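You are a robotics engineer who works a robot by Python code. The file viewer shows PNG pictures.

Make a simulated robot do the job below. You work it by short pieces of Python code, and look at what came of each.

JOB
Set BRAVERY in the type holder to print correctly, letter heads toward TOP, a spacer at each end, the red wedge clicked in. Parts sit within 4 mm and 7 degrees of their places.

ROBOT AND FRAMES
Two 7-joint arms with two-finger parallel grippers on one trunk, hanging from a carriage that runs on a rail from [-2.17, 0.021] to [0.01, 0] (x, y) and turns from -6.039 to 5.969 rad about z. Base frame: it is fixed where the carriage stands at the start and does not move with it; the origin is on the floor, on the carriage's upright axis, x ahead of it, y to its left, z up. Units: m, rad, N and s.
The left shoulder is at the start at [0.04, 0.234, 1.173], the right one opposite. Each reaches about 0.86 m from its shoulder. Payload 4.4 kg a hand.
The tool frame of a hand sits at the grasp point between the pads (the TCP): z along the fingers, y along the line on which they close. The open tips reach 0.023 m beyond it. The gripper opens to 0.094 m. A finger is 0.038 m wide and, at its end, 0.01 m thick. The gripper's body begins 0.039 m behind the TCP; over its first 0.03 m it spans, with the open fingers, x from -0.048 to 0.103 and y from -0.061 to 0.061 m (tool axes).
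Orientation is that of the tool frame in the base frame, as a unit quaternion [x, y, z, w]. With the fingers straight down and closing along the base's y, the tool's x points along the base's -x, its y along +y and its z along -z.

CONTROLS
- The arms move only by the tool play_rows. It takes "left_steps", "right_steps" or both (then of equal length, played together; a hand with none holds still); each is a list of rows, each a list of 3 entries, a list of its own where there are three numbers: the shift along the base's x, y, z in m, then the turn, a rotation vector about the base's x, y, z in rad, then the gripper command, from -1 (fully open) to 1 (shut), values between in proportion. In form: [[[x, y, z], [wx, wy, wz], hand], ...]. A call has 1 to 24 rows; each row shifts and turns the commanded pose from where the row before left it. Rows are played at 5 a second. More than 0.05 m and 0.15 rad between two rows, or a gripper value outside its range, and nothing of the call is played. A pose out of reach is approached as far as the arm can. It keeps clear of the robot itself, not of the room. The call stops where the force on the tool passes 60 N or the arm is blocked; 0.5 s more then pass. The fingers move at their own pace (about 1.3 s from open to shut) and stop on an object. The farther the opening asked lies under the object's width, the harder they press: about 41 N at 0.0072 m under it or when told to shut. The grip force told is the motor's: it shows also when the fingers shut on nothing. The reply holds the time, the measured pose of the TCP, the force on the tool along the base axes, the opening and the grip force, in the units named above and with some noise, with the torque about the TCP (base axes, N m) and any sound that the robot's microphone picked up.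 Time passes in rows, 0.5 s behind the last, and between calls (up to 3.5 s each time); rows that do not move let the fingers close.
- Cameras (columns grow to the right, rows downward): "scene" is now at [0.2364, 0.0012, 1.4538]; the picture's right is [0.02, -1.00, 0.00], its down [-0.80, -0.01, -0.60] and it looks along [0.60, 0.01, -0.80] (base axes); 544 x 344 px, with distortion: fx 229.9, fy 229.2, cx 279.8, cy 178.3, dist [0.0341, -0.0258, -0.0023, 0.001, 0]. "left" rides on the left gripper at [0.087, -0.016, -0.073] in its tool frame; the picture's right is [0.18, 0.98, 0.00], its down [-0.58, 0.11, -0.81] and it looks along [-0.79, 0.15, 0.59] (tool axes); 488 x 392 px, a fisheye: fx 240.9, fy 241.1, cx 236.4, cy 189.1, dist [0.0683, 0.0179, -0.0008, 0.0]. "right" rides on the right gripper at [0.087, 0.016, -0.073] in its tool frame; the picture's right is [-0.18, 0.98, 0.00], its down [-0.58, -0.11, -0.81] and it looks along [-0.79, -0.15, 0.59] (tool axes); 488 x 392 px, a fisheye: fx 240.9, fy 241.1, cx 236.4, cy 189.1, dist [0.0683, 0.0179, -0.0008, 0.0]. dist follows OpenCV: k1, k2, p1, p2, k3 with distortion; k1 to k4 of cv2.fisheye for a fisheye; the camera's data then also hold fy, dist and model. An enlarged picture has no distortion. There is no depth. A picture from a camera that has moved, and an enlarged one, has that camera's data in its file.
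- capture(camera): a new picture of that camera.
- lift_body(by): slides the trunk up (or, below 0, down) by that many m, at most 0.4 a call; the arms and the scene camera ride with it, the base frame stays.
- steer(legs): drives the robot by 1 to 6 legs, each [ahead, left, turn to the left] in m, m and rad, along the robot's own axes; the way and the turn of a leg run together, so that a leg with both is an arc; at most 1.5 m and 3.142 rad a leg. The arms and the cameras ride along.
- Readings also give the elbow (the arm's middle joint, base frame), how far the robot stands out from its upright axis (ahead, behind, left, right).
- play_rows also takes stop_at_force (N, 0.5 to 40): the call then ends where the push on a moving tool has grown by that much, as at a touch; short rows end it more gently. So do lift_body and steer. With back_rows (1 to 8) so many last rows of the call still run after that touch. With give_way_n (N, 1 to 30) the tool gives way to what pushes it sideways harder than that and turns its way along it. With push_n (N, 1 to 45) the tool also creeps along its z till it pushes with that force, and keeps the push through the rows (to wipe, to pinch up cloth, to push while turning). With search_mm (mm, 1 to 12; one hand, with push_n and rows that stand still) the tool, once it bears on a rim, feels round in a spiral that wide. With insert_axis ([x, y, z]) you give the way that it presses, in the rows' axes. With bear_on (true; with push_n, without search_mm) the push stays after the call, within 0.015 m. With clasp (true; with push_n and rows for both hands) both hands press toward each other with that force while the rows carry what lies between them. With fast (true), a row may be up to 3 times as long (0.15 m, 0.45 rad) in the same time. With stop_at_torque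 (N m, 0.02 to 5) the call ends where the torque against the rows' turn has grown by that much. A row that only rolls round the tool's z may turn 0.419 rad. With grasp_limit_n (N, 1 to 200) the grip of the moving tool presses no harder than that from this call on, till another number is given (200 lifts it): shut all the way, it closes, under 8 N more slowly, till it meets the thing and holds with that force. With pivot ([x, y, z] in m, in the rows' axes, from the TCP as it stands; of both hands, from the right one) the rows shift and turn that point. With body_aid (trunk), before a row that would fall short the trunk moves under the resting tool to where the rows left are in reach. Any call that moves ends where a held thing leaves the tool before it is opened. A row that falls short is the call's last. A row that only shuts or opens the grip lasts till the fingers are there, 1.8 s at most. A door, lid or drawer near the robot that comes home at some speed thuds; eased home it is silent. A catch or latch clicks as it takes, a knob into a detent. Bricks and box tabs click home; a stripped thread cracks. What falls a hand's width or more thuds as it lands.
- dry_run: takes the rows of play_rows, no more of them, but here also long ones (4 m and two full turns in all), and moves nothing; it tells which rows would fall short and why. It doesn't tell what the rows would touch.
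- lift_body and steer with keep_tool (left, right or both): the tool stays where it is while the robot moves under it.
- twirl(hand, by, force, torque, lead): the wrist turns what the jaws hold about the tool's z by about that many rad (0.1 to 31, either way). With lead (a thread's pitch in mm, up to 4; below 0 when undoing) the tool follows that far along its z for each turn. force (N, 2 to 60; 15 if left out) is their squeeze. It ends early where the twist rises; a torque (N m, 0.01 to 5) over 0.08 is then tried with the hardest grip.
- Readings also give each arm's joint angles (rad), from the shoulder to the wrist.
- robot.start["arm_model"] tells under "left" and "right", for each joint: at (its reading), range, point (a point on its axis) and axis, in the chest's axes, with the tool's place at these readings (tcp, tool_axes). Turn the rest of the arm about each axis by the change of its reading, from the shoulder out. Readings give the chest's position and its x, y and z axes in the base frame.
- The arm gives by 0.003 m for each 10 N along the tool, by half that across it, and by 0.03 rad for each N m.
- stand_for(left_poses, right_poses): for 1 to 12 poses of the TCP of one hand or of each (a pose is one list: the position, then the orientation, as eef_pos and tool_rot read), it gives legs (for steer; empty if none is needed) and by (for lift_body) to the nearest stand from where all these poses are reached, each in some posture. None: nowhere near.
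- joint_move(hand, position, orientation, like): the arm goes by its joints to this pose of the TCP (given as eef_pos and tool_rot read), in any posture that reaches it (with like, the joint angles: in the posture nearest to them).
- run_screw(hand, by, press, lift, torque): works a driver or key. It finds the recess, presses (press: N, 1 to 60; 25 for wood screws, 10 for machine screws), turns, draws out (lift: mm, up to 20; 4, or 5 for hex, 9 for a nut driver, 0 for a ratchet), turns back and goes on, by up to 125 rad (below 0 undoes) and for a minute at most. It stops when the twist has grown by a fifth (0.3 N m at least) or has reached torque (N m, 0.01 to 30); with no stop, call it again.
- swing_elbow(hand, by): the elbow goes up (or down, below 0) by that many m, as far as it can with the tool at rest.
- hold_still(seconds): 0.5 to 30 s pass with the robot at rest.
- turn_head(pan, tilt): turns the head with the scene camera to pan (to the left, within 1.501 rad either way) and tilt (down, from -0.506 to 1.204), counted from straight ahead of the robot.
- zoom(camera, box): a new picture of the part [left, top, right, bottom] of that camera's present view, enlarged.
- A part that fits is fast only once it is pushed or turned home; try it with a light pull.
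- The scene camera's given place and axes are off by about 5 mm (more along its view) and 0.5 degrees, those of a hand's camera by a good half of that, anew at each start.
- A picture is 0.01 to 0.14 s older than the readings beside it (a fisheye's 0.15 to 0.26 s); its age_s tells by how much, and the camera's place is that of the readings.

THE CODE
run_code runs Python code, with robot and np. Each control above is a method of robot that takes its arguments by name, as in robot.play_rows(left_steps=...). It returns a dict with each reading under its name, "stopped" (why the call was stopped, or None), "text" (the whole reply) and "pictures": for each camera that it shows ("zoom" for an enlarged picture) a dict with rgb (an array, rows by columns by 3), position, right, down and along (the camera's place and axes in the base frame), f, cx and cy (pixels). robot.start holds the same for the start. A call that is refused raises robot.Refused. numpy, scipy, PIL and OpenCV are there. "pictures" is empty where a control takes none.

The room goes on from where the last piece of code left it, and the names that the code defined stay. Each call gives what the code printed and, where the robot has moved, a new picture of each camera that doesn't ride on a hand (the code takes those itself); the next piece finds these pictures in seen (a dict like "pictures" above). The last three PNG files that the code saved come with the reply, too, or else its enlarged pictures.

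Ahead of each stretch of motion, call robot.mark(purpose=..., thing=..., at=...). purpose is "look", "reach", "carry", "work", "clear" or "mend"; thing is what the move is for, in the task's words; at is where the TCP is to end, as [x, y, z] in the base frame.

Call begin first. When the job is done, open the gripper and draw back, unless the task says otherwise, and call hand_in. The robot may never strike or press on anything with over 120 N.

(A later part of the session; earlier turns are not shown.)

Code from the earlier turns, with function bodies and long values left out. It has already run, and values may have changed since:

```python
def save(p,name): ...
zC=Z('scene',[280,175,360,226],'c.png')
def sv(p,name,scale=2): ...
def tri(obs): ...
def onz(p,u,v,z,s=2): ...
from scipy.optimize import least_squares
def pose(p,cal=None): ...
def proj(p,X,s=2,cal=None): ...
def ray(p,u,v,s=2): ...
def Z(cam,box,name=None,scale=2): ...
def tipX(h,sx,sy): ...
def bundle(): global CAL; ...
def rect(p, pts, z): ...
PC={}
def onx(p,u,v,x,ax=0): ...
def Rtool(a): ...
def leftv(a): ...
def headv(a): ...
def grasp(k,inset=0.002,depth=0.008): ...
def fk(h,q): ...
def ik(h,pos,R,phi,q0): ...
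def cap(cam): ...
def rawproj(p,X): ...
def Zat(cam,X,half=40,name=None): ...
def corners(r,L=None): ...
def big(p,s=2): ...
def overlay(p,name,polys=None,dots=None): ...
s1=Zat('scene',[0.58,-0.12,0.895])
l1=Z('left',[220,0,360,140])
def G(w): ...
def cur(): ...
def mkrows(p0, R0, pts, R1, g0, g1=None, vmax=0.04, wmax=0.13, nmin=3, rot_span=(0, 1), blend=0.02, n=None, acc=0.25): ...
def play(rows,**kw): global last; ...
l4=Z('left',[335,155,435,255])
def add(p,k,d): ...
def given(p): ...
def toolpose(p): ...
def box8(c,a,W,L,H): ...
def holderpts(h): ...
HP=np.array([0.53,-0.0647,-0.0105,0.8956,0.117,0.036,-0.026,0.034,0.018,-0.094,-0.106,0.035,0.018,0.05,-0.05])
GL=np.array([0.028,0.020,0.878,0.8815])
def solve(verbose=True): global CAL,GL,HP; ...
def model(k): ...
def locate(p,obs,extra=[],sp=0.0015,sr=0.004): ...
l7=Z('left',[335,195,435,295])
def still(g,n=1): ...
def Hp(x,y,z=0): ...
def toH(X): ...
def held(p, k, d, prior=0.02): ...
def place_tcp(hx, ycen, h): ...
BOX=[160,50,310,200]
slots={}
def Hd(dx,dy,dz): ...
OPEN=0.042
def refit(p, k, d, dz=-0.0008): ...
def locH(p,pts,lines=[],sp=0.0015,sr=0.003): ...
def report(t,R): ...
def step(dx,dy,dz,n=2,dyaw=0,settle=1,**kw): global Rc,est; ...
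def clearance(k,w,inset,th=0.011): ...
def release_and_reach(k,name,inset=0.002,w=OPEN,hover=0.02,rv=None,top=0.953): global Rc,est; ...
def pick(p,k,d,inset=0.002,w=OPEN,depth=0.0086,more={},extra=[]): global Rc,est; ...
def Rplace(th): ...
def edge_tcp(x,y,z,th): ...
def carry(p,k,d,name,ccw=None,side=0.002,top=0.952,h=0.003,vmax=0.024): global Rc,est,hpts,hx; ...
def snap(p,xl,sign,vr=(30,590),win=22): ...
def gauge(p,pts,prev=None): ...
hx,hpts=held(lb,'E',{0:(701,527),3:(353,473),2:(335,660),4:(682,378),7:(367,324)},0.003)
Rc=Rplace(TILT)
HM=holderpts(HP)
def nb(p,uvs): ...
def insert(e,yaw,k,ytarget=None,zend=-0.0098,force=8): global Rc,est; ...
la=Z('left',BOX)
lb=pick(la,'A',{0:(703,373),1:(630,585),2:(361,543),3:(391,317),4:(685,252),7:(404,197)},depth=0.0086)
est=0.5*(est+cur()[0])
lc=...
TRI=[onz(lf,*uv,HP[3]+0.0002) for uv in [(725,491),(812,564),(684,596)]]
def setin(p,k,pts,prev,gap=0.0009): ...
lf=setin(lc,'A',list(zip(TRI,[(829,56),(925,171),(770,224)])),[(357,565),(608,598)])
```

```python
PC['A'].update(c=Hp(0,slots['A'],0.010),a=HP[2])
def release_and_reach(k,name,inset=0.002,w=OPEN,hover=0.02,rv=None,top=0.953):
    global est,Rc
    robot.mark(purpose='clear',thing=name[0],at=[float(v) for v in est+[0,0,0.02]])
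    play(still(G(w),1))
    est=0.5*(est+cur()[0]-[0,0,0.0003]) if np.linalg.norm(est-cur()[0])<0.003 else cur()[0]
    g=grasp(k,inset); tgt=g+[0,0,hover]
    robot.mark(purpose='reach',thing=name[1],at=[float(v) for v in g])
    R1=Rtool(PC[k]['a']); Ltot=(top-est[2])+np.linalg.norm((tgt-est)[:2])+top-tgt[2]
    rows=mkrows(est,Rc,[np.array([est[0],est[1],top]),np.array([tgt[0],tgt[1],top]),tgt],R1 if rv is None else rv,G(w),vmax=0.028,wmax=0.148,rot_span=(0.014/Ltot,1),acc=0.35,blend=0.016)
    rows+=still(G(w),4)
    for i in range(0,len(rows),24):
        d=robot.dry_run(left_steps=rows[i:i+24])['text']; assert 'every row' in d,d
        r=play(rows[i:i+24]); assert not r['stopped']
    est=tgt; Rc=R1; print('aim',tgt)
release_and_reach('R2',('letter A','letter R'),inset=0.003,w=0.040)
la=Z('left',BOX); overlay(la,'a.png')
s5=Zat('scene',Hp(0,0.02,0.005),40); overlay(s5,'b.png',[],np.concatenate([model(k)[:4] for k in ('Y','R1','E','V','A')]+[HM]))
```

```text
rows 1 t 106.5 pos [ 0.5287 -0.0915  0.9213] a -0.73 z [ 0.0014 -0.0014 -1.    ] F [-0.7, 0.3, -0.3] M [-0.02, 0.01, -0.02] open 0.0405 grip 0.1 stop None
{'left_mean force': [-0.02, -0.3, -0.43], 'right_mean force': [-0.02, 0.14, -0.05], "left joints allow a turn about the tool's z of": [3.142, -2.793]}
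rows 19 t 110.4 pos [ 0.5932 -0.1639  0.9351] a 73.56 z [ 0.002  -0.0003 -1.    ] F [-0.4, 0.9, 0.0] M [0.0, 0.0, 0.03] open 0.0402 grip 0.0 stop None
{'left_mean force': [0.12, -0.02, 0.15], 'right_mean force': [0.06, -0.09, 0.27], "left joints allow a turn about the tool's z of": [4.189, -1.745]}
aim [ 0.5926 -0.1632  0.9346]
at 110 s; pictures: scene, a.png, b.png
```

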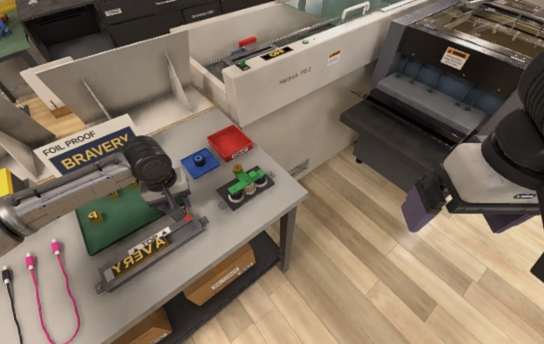

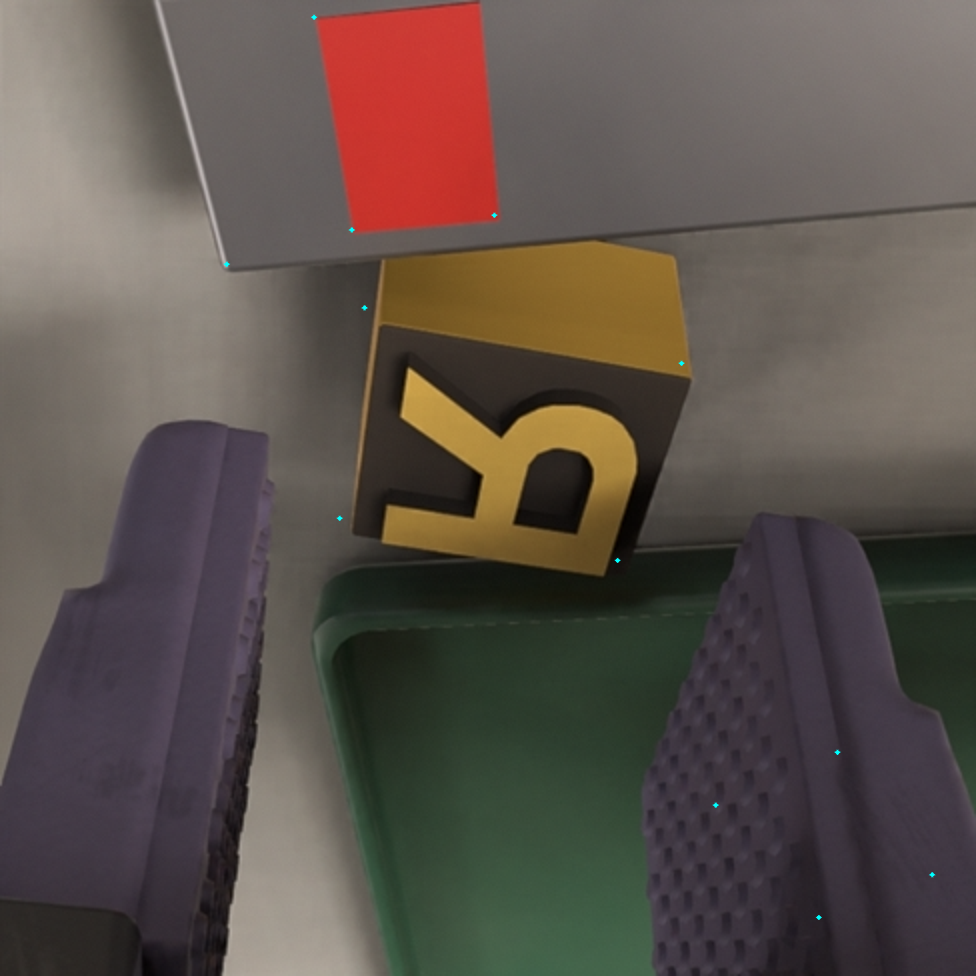

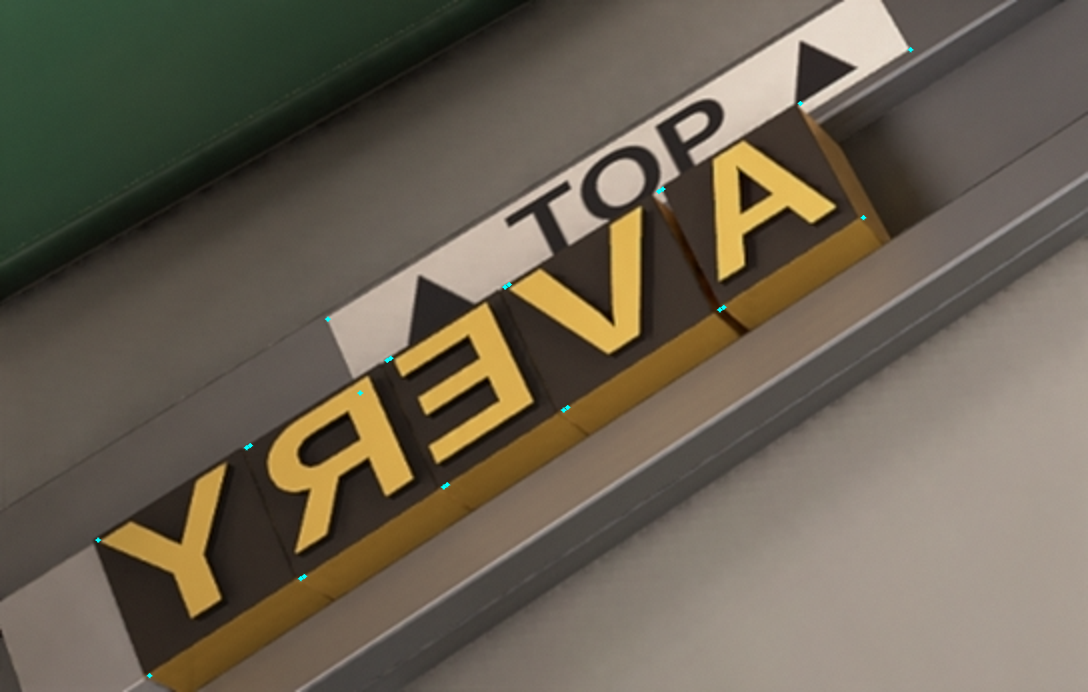

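```python
dR={0:(692,379),2:(353,534),3:(381,323),4:(675,256)}
t,R=locate(la,{'H':{0:(226,269),4:(498,220),5:(355,234),6:(318,18),7:(479,2)}})
r_=PC['R2']
def f(x): return (proj(la,box8(np.array([x[0],x[1],r_['c'][2]]),x[2],0.0226,GL[0],GL[1])[list(dR)])-np.array(list(dR.values()))).ravel()
s=least_squares(f,[r_['c'][0],r_['c'][1],r_['a']],x_scale=0.001); print(s.x,np.degrees(s.x[2]),s.fun.round(1))
r_.update(c=np.array([s.x[0],s.x[1],r_['c'][2]]),W=0.0226)
print(clearance('R2',0.040,0.003))
print('rim',tri([(la,322,640),(s1,797,80),(l1,273,577)]))
```

```text
fix [-0.0014 -0.0008 -0.0004 -0.0002  0.0007 -0.    ] res 0.9 TCP [ 0.5925 -0.1642  0.935 ] a 73.55 z [-0.0011  0.0015 -1.    ]
[ 0.5822 -0.16    1.2815] 73.4267624420812 [-0.4 -1.3  0.5 -0.5  0.5  0.1 -0.7  1.4]
{'S2': np.float64(10.0), 'H': np.float64(3.4)}
rim (array([ 0.6092, -0.184 ,  0.8919]), [np.float64(0.3), np.float64(0.8), np.float64(1.1)])
at 110 s; pictures: none, as the robot has not moved
```

```python
def rimline(p,b1,b2,top):
    A=onz(p,*b1,GL[2]);B=onz(p,*b2,GL[2]); d=(B-A)/np.linalg.norm(B-A); n=np.array([-d[1],d[0],0])
    o,r=ray(p,*top)
    if n@r<0: n=-n
    out=[]
    for th in (0.002,0.003,0.004,0.005):
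        s=((A+n*th-o)@n)/(r@n); out.append(round(float((o+s*r)[2]-GL[2])*1e3,1))
    print(A,out)
rimline(la,(380,566),(950,535),(500,623))
rimline(l7,(0,65),(520,3),(300,88))
rimline(l4,(0,156),(780,3),(400,142))
rimline(zC,(100,258),(780,290),(500,250))
rimline(l1,(330,527),(900,230),(520,461))
lr=Z('left',[185,125,245,185],'a.png')
```

```text
[ 0.6099 -0.1783  0.8794] [8.8, 7.7, 6.6, 5.5]
[0.6755 0.0585 0.8794] [7.0, 6.4, 5.8, 5.2]
[0.6825 0.0589 0.8794] [8.3, 7.5, 6.7, 6.0]
[ 0.6171 -0.0264  0.8794] [7.5, 6.0, 4.5, 3.0]
[ 0.6098 -0.162   0.8794] [14.9, 12.8, 10.8, 8.7]
at 110 s; pictures: a.png
```

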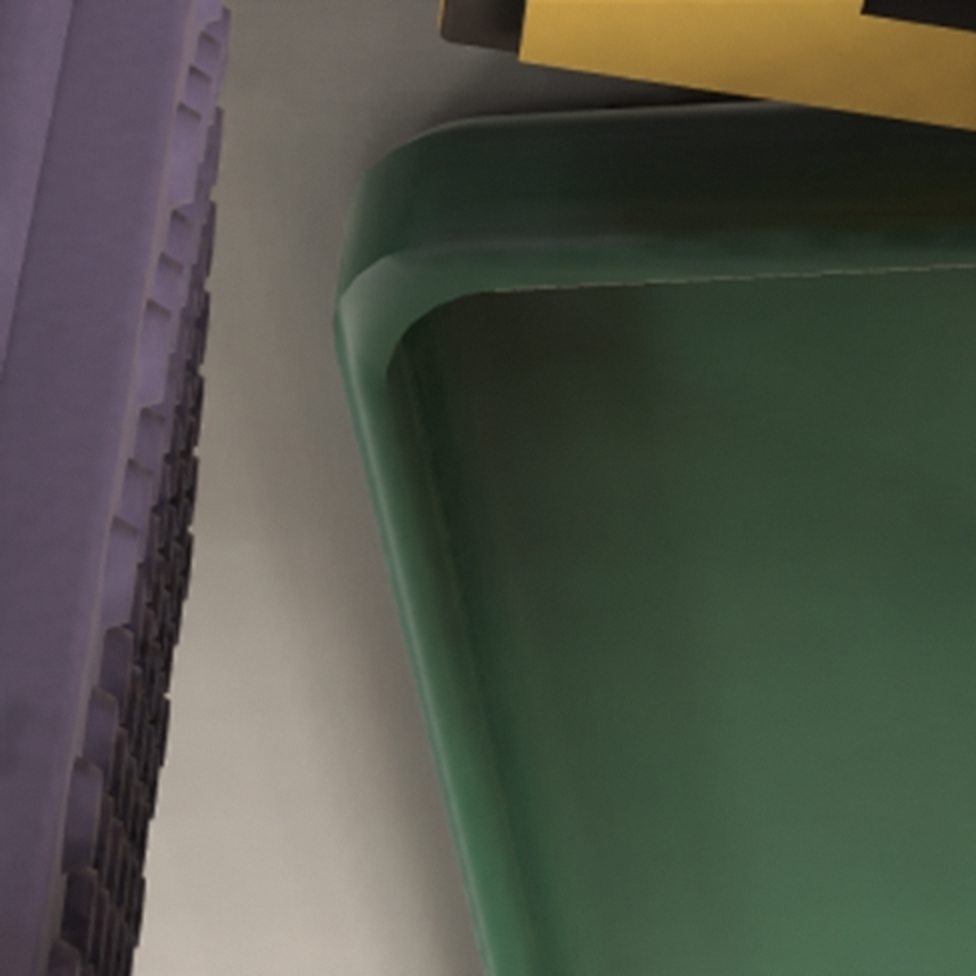

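```python
lb=pick(la,'R2',dR,inset=0.003,w=0.040,depth=0.008,more={'H':{0:(226,269),4:(498,220),5:(355,234),6:(318,18),7:(479,2)}})
```

```text
fix [-0.0014 -0.0007 -0.0007 -0.0015 -0.0008  0.0004] res 1.2 TCP [ 0.5925 -0.1642  0.9348] a 73.58 z [ 0.0005  0.0002 -1.    ]
delta [-0.      0.0012 -0.0202]
rows 6 t 112.6 pos [ 0.5933 -0.1617  0.9159] a 73.56 z [ 0.002  -0.0003 -1.    ] F [-0.2, -0.1, 0.0] M [0.02, -0.02, -0.04] open 0.0271 grip 30.9 stop None
{'left_mean force': [0.4, 0.09, -0.06], 'right_mean force': [-0.1, 0.23, 0.12], "left joints allow a turn about the tool's z of": [4.189, -1.745]}
at 113 s; pictures: scene, a.png
```

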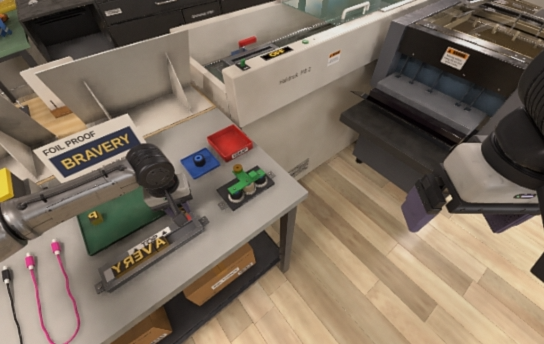

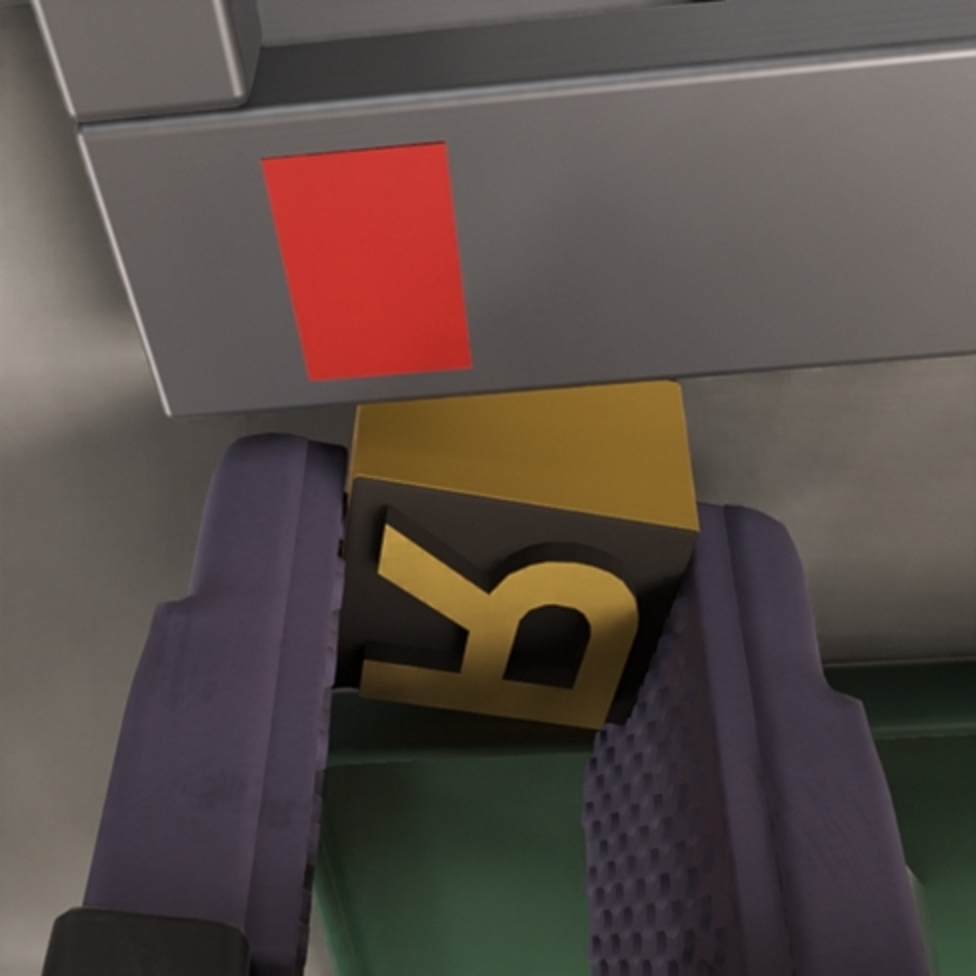

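```python
lc=carry(lb,'R2',{0:(699,532),3:(353,476),2:(332,686),4:(681,381)},'letter R',side=0.003,vmax=0.015,h=0.0035,top=0.953)
```

```text
held R2 [ 0.0106  0.0002  0.0146 -0.0004  0.0016 -0.0037] res 2.8
turn [ 0.0382 -0.0519 -1.2971]
rows 20 t 116.7 pos [ 0.5275 -0.1211  0.9374] a -0.49 z [ 0.0594 -0.0003 -0.9982] F [-0.2, -0.2, -1.0] M [-0.02, 0.0, 0.04] open 0.0271 grip 30.8 stop None
{'left_mean force': [-0.07, 0.06, -1.17], 'right_mean force': [-0.1, 0.35, -0.01], "left joints allow a turn about the tool's z of": [3.142, -2.793]}
aim [ 0.5269 -0.1223  0.9358]
at 117 s; pictures: scene, a.png
```

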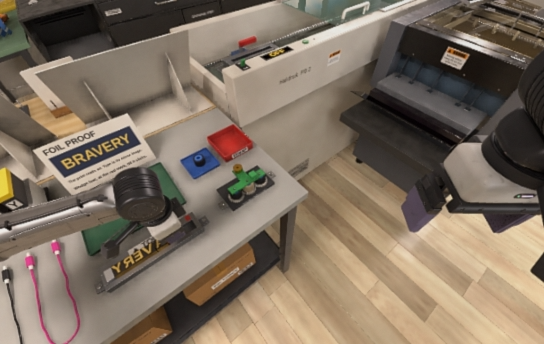

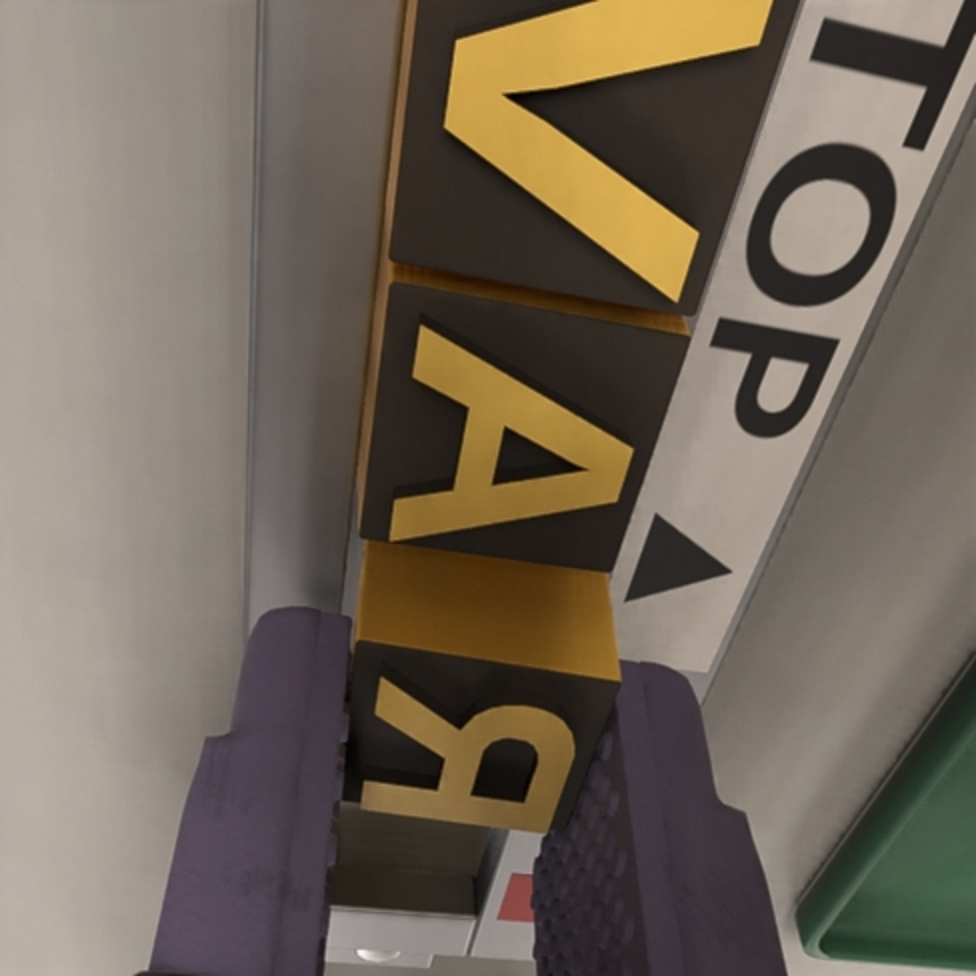

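```python
TRI2=[Hp(0.01995,-0.0292,0.0002),Hp(0.0317,-0.0352,0.0002),Hp(0.01985,-0.0411,0.0002)]
lcR=lc
lf=setin(lc,'R2',list(zip(TRI2,[(657,513),(734,571),(623,602)]))+[(HM[9],(707,673)),(HM[7],(512,874)),(HM[6],(497,919))],[(360,538),(611,573)],gap=-0.0003)
```

```text
[[[255.0, 35.0], [249.0, 312.0], [243.0, 589.0]], [[948.0, 174.0], [845.0, 399.0], [741.0, 624.0]]]
fix [ 0.0007 -0.0002 -0.0008 -0.0035  0.0001 -0.0026] TCP [ 0.527  -0.1214  0.9351] z [ 0.0608 -0.0046 -0.9981] 
res [[-0.0, -1.0], [-1.0, 0.0], [1.0, -1.0], [1.0, -0.0], [-0.0, 2.0], [-1.0, 2.0]] [-0.1 -0.2 -0.4 -0.3  0.1  0.8]
foot centre [  1.2798 -45.6037   3.6365] yaw 0.15 x of corners [ 15.0229  15.0797 -12.4633 -12.5201] top centre [  0.0441 -45.5597  23.7957]
near edge by picture [-12.4917 -45.6402   3.9925] by readings [-12.0756 -45.2187   4.923 ]
target -0.04214111186360016 -0.0433676811736834
rows 14 t 119.7 pos [ 0.5281 -0.1175  0.9228] a -0.49 z [ 0.0042 -0.0014 -1.    ] F [1.4, -0.9, 2.2] M [0.02, -0.01, -0.01] open 0.0271 grip 31.4 stop None
{'left_mean force': [1.66, -1.13, 2.31], 'right_mean force': [0.0, 0.04, 0.09], "left joints allow a turn about the tool's z of": [3.142, -2.793]}
seat reading z expected 0.9221
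at 120 s; pictures: scene, a.png
```

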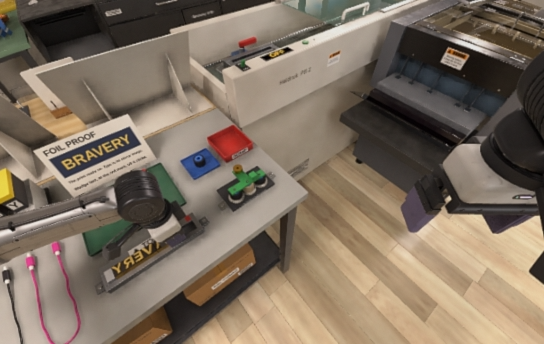

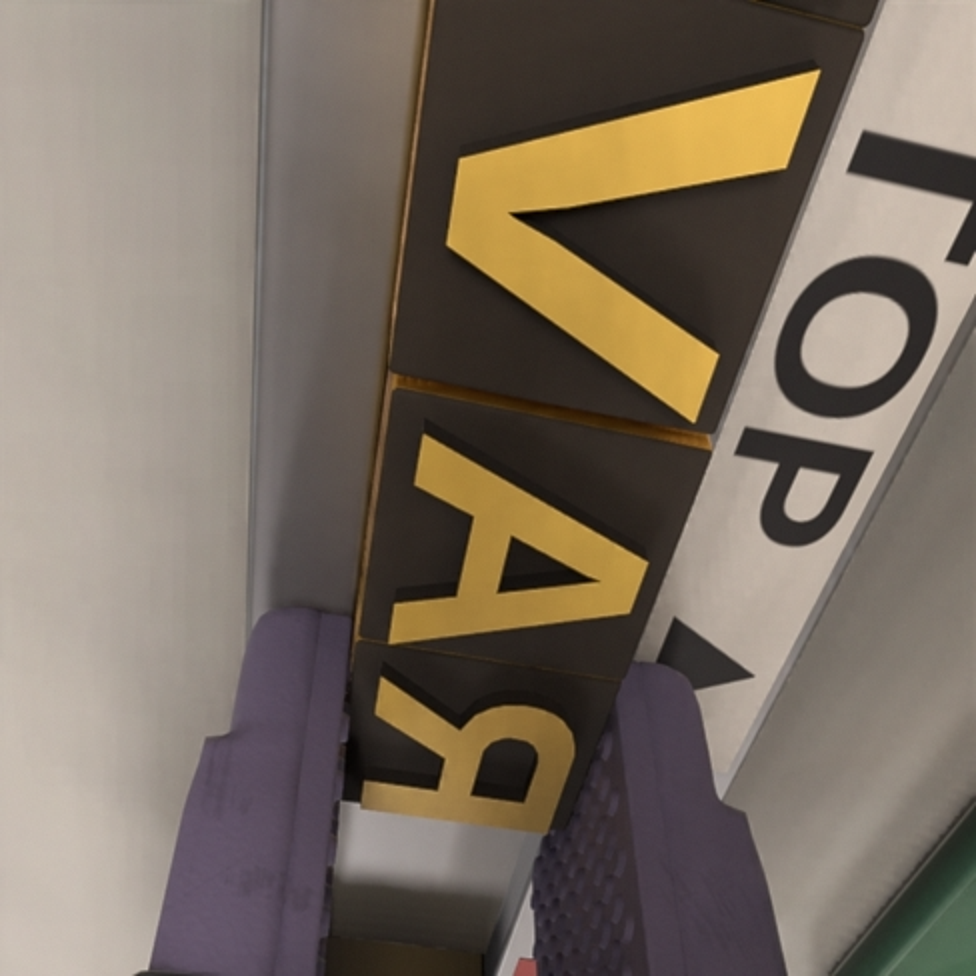

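```python
PC['R2'].update(c=Hp(0,slots['R2'],0.010),a=HP[2])
release_and_reach('B',('letter R','letter B'),inset=0.001,w=0.040)
la=Z('left',BOX); overlay(la,'a.png')
s5=Zat('scene',Hp(0,-0.045,0.005),40); overlay(s5,'b.png',[],np.concatenate([model(k)[:4] for k in ('Y','R1','E','V','A','R2')]+[HM]))
```

```text
rows 1 t 120.9 pos [ 0.5279 -0.1172  0.9227] a -0.65 z [ 0.0057 -0.     -1.    ] F [-0.3, -0.6, 0.7] M [-0.02, -0.01, -0.02] open 0.0403 grip 0.2 stop None
{'left_mean force': [0.83, -0.57, 0.07], 'right_mean force': [-0.01, 0.32, 0.31], "left joints allow a turn about the tool's z of": [3.142, -2.793]}
rows 19 t 124.8 pos [ 0.7606 -0.1039  0.9378] a -1.78 z [-0.0014  0.0014 -1.    ] F [-0.1, 0.1, 0.3] M [0.02, 0.01, -0.02] open 0.0403 grip 0.0 stop None
{'left_mean force': [-0.33, 0.07, -0.06], 'right_mean force': [0.38, 0.2, -0.06], "left joints allow a turn about the tool's z of": [2.269, -3.491]}
aim [ 0.762  -0.104   0.9382]
at 125 s; pictures: scene, a.png, b.png
```

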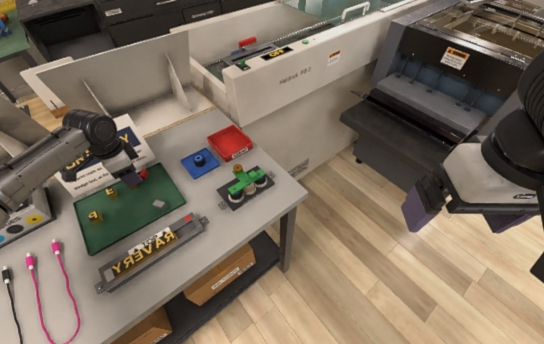

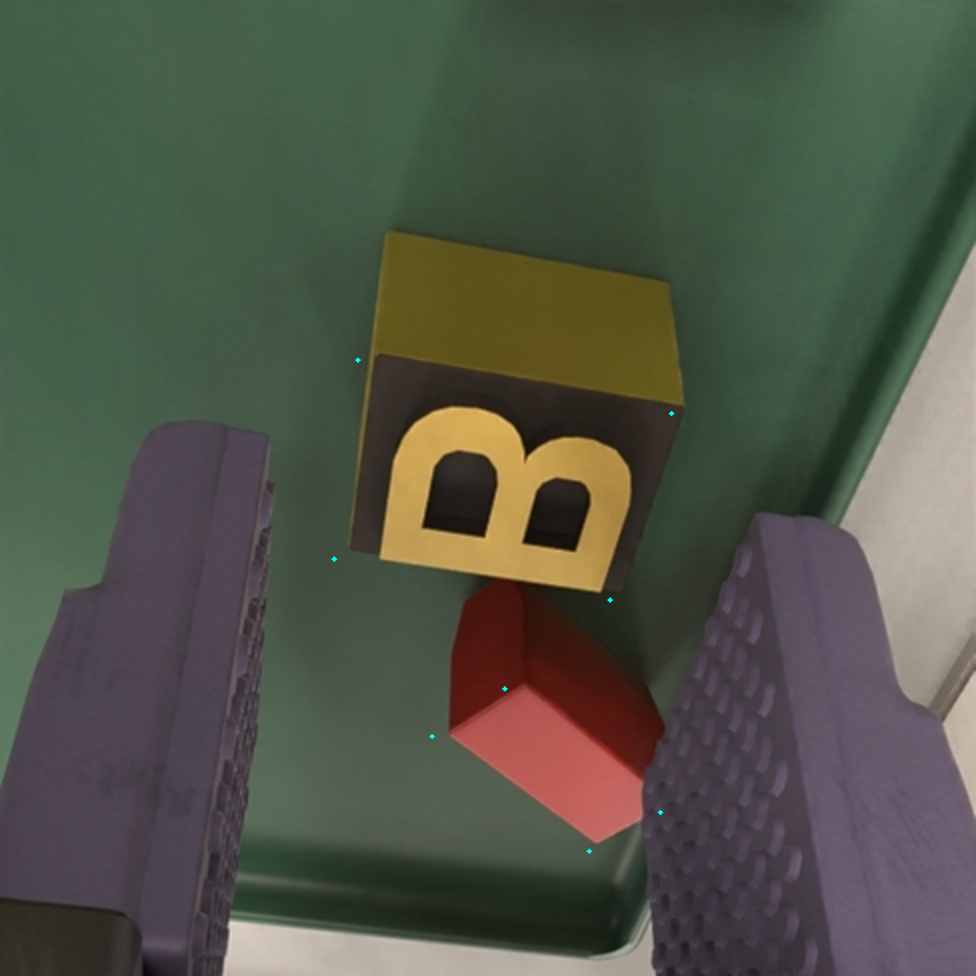

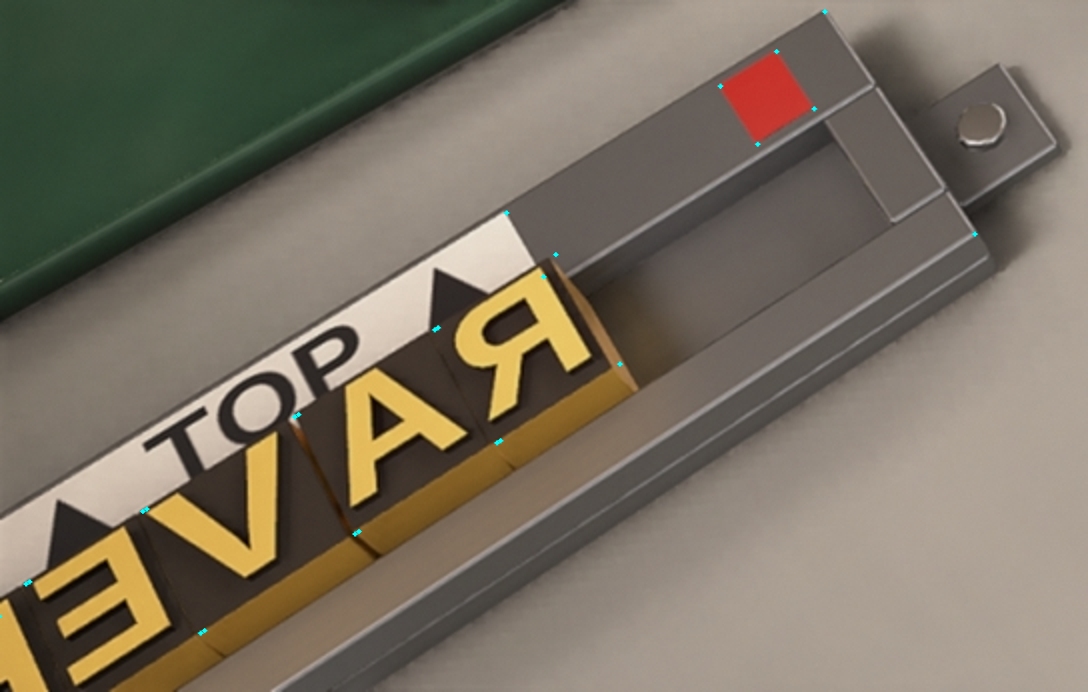

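```python
lb=pick(la,'B',{0:(685,406),1:(622,593),2:(350,551),3:(376,353),4:(667,282),7:(388,231)},inset=0.001,w=0.040,depth=0.0082,more={'W':{3:(526,683),2:(449,734),1:(598,843)}})
laB=la
```

```text
fix [-0.0013 -0.0003  0.0004 -0.0023 -0.0002 -0.0013] res 6.9 TCP [ 0.7609 -0.1043  0.9373] a -1.80 z [ 0.0005 -0.0011 -1.    ]
delta [ 0.0011  0.0002 -0.0192]
rows 6 t 127.0 pos [ 0.762  -0.1041  0.9193] a -1.78 z [-0.0014  0.0014 -1.    ] F [-0.4, -0.2, 0.7] M [0.04, -0.03, 0.0] open 0.0274 grip 30.3 stop None
{'left_mean force': [0.16, 0.04, 0.12], 'right_mean force': [0.28, 0.04, 0.12], "left joints allow a turn about the tool's z of": [2.269, -3.491]}
at 127 s; pictures: scene, a.png
```

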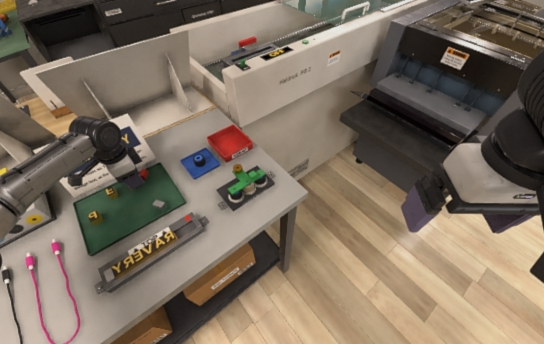

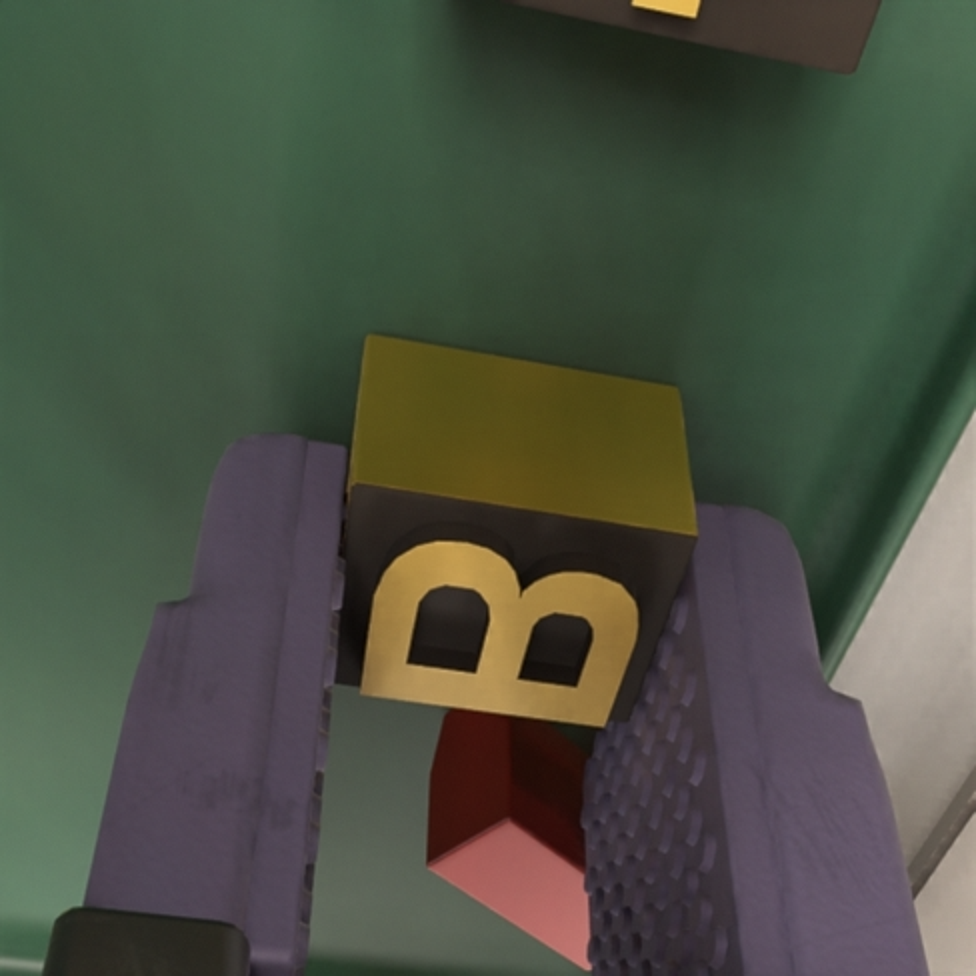

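```python
lc=carry(lb,'B',{0:(697,535),3:(352,482),2:(333,683),4:(680,387),7:(367,334)},'letter B',side=0.002,vmax=0.024,h=0.0035)
```

```text
held B [ 0.0104  0.0002  0.0147  0.      0.0015 -0.0044] res 3.5
turn [-0.0013 -0.06    0.017 ]
rows 20 t 131.0 pos [ 0.5264 -0.1458  0.9358] a -1.05 z [ 0.0552  0.0009 -0.9985] F [-0.1, -0.3, -0.7] M [0.0, 0.0, 0.01] open 0.0274 grip 29.8 stop None
{'left_mean force': [-0.17, -0.16, -1.02], 'right_mean force': [0.09, 0.2, 0.42], "left joints allow a turn about the tool's z of": [3.142, -2.793]}
aim [ 0.5266 -0.144   0.9359]
at 131 s; pictures: scene, a.png
```

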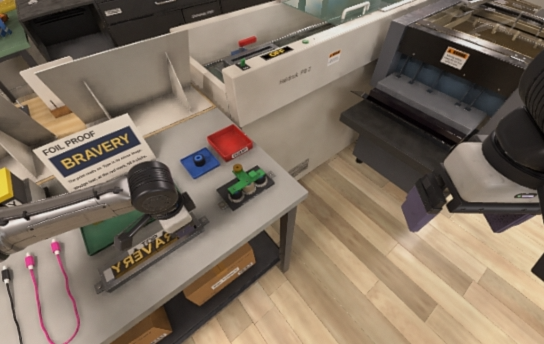

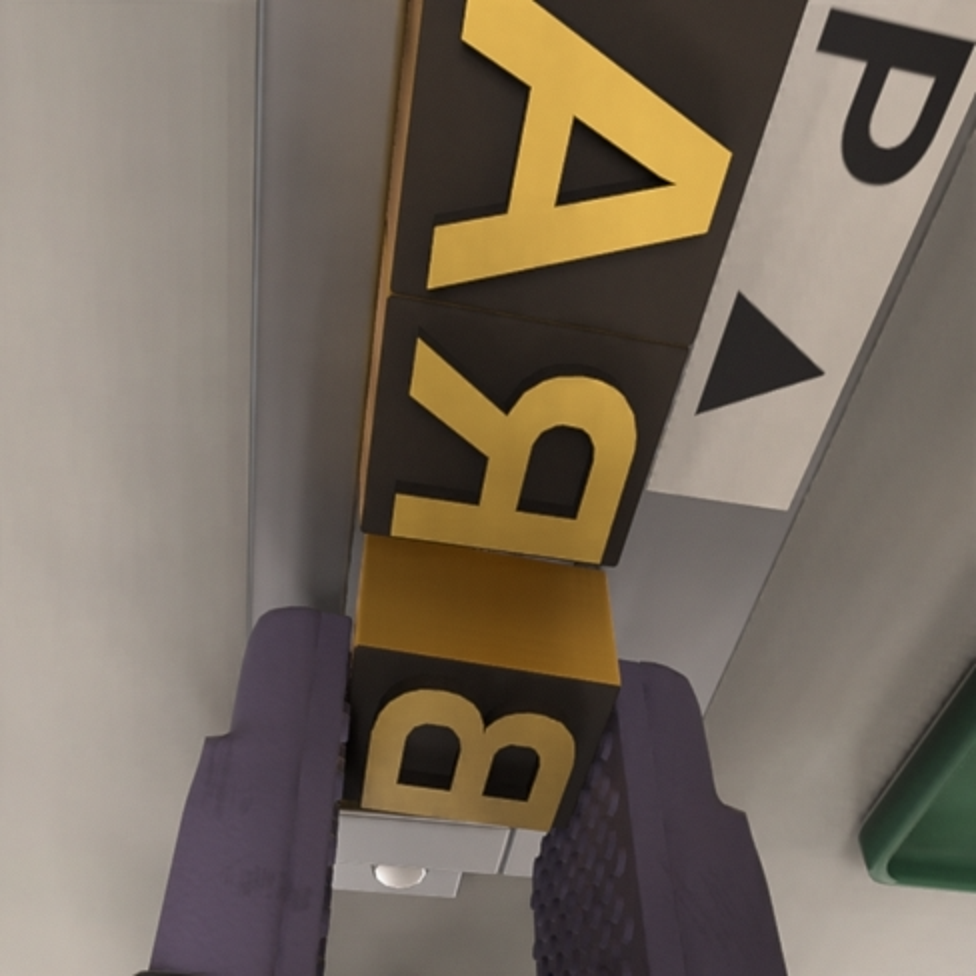

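```python
lf=setin(lc,'B',list(zip(TRI2,[(739,290),(826,373),(695,414)]))+[(HM[9],(787,511)),(HM[10],(646,490)),(Hp(0.01425,-0.106),(511,828))],[(361,531),(615,567)],gap=0.0005)
```

```text
[[[255.0, 32.0], [250.0, 311.0], [246.0, 590.0]], [[951.0, 180.0], [847.0, 408.0], [742.0, 636.0]]]
fix [ 0.0003  0.0003 -0.001  -0.0012  0.0008 -0.0009] TCP [ 0.5264 -0.1453  0.9341] z [ 0.0574 -0.0005 -0.9984] 
res [[1.0, -0.0], [-1.0, 0.0], [0.0, -1.0], [1.0, 0.0], [1.0, 1.0], [1.0, 4.0]] [-0.3 -0.1  0.3 -0.1  0.4  1.2]
foot centre [  0.9635 -69.4766   2.5603] yaw -0.11 x of corners [ 14.7586  14.7176 -12.8317 -12.7906] top centre [ -0.1954 -69.514   22.7241]
near edge by picture [-12.8112 -69.4493   2.9687] by readings [-12.8944 -69.9296   3.3039]
target -0.06495579738200308 -0.0662492241954599
rows 14 t 134.0 pos [ 0.528  -0.1406  0.9215] a -0.65 z [ 0.0057 -0.     -1.    ] F [3.0, -1.5, 0.5] M [-0.02, -0.02, -0.01] open 0.0274 grip 30.0 stop None
{'left_mean force': [2.18, -0.38, -0.46], 'right_mean force': [-0.29, -0.11, -0.27], "left joints allow a turn about the tool's z of": [3.142, -2.793]}
seat reading z expected 0.9222
at 134 s; pictures: scene, a.png
```

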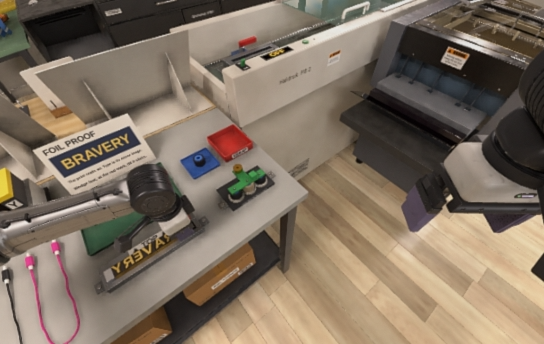

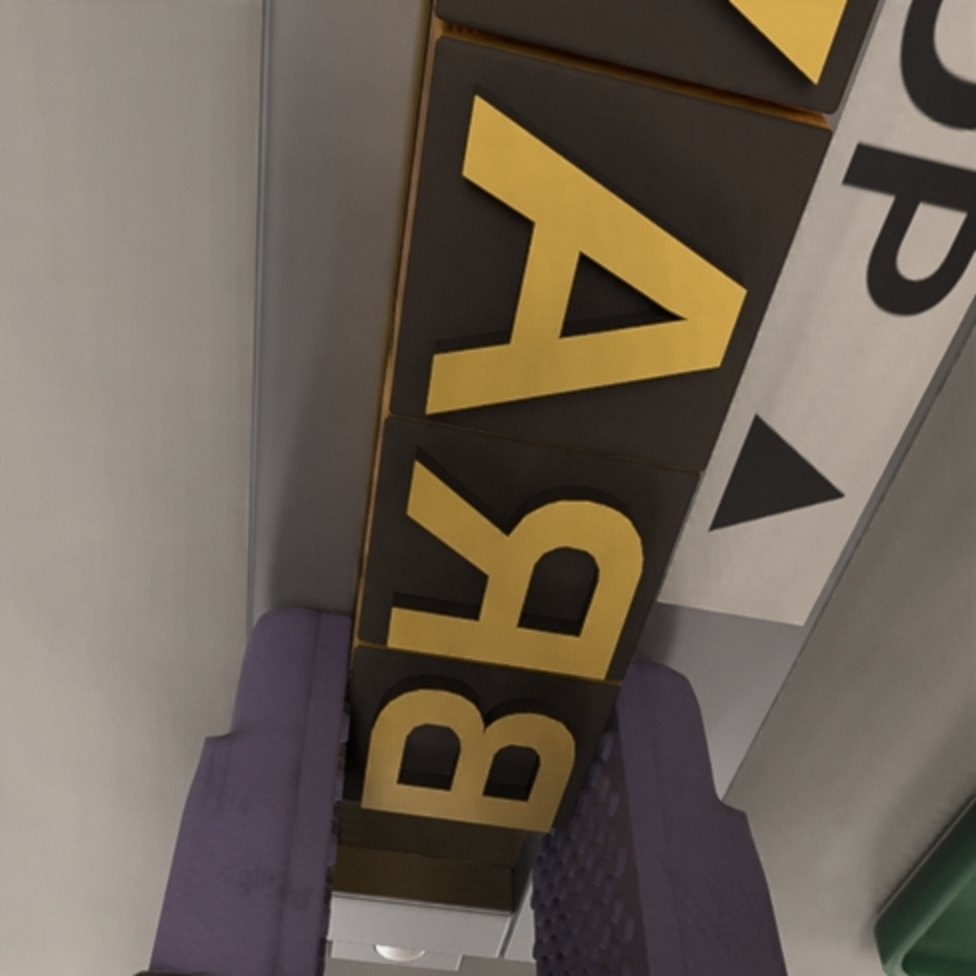

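```python
PC['B'].update(c=Hp(0,slots['B'],0.010),a=HP[2])
release_and_reach('S2',('letter B','second spacer'),inset=0.002,w=0.042)
la=Z('left',BOX); overlay(la,'a.png')
s5=Zat('scene',Hp(0,-0.06,0.005),36); overlay(s5,'b.png',[],np.concatenate([model(k)[:4] for k in ('V','A','R2','B')]+[HM]))
```

```text
rows 1 t 134.9 pos [ 0.5268 -0.1396  0.922 ] a -0.65 z [ 0.0057 -0.     -1.    ] F [-0.3, -0.6, -0.1] M [0.02, -0.02, 0.01] open 0.0423 grip 0.1 stop None
{'left_mean force': [0.97, -0.42, 0.09], 'right_mean force': [0.15, 0.19, -0.19], "left joints allow a turn about the tool's z of": [3.142, -2.793]}
rows 13 t 137.6 pos [ 0.647  -0.1391  0.9369] a 30.41 z [-0.0027 -0.0007 -1.    ] F [0.9, -0.5, 0.0] M [0.03, 0.01, -0.02] open 0.0423 grip 0.1 stop None
{'left_mean force': [-0.09, -0.04, 0.17], 'right_mean force': [0.01, 0.01, -0.29], "left joints allow a turn about the tool's z of": [3.316, -2.618]}
aim [ 0.6464 -0.1371  0.9382]
at 138 s; pictures: scene, a.png, b.png
```

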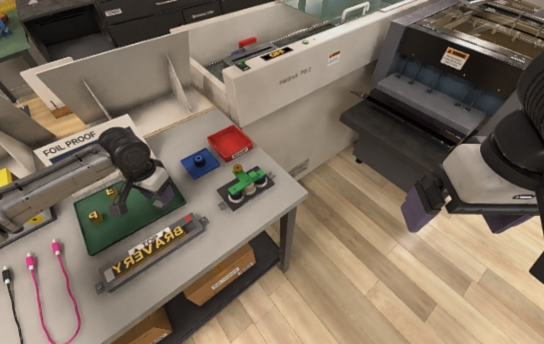

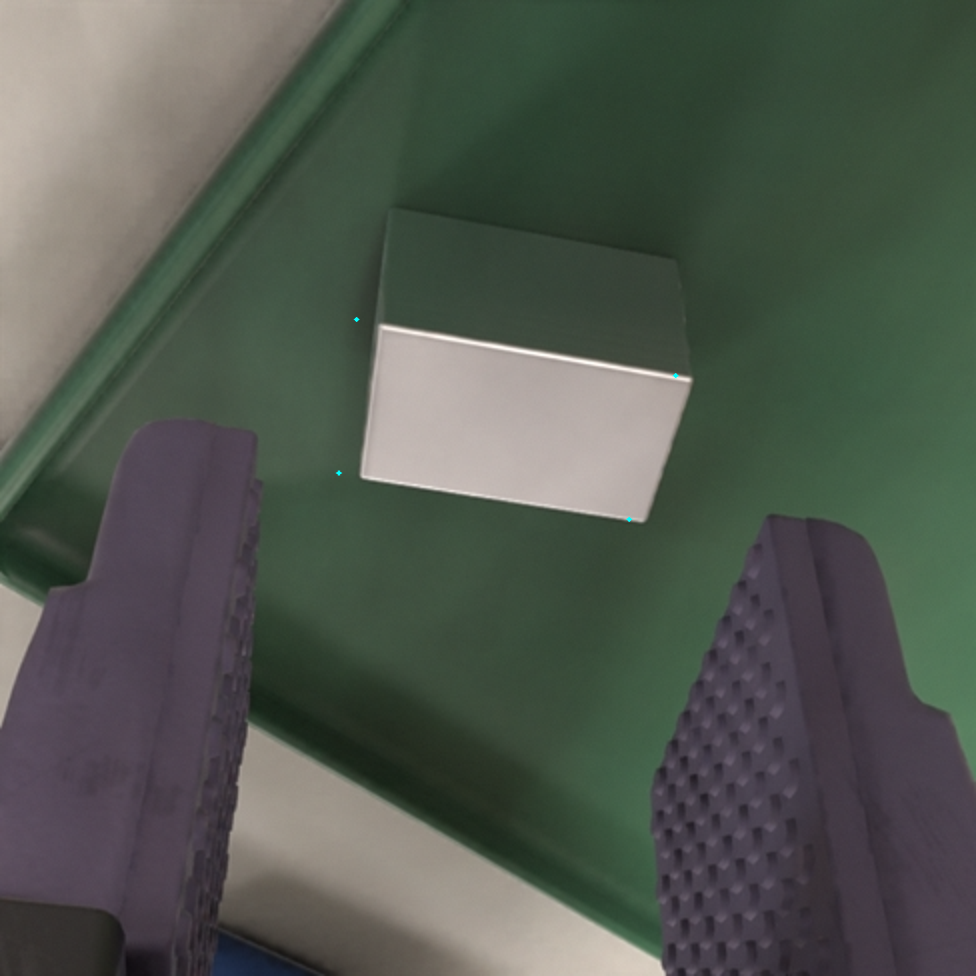

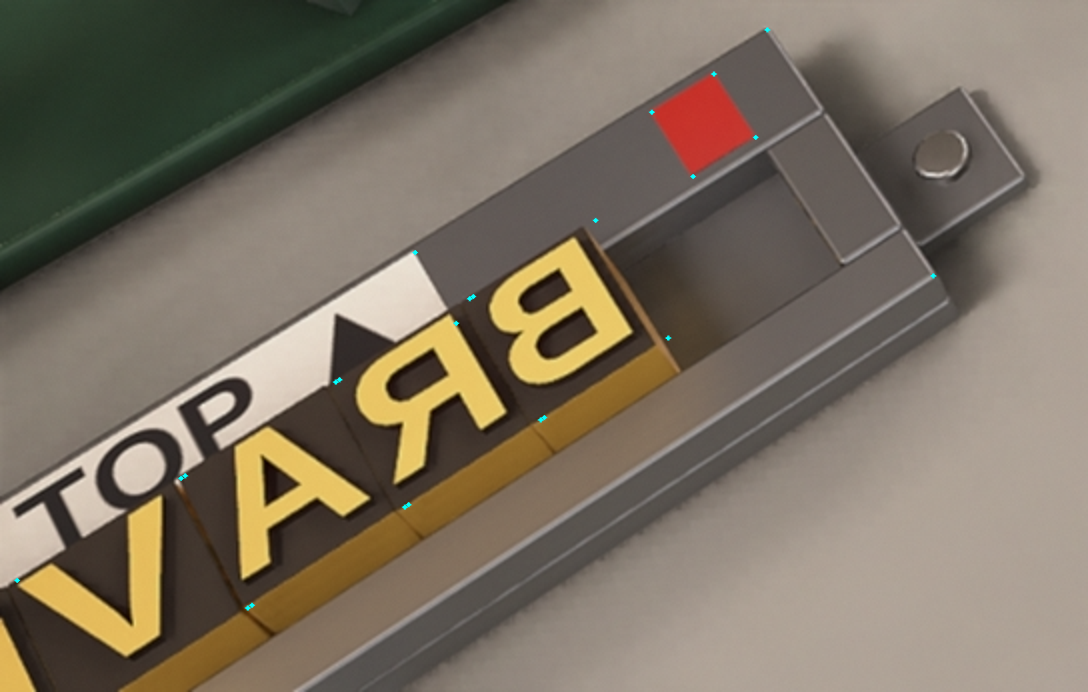

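```python
lb=pick(la,'S2',{0:(693,379),1:(645,523),2:(360,478),3:(378,324),4:(679,260),7:(390,208)},inset=0.002,depth=0.0083)
```

```text
fix [-0.0008 -0.0009 -0.0001  0.0015  0.0045 -0.0031] res 2.8 TCP [ 0.6468 -0.1394  0.9371] a 30.06 z [-0.0077  0.0032 -1.    ]
delta [-0.0004  0.0023 -0.0191]
rows 6 t 139.9 pos [ 0.6456 -0.1356  0.9184] a 30.41 z [-0.0027 -0.0007 -1.    ] F [-0.4, 0.2, 0.2] M [0.0, 0.02, -0.02] open 0.027 grip 29.1 stop None
{'left_mean force': [-0.27, -0.09, 0.04], 'right_mean force': [0.45, 0.22, 0.09], "left joints allow a turn about the tool's z of": [3.316, -2.618]}
at 140 s; pictures: scene, a.png
```

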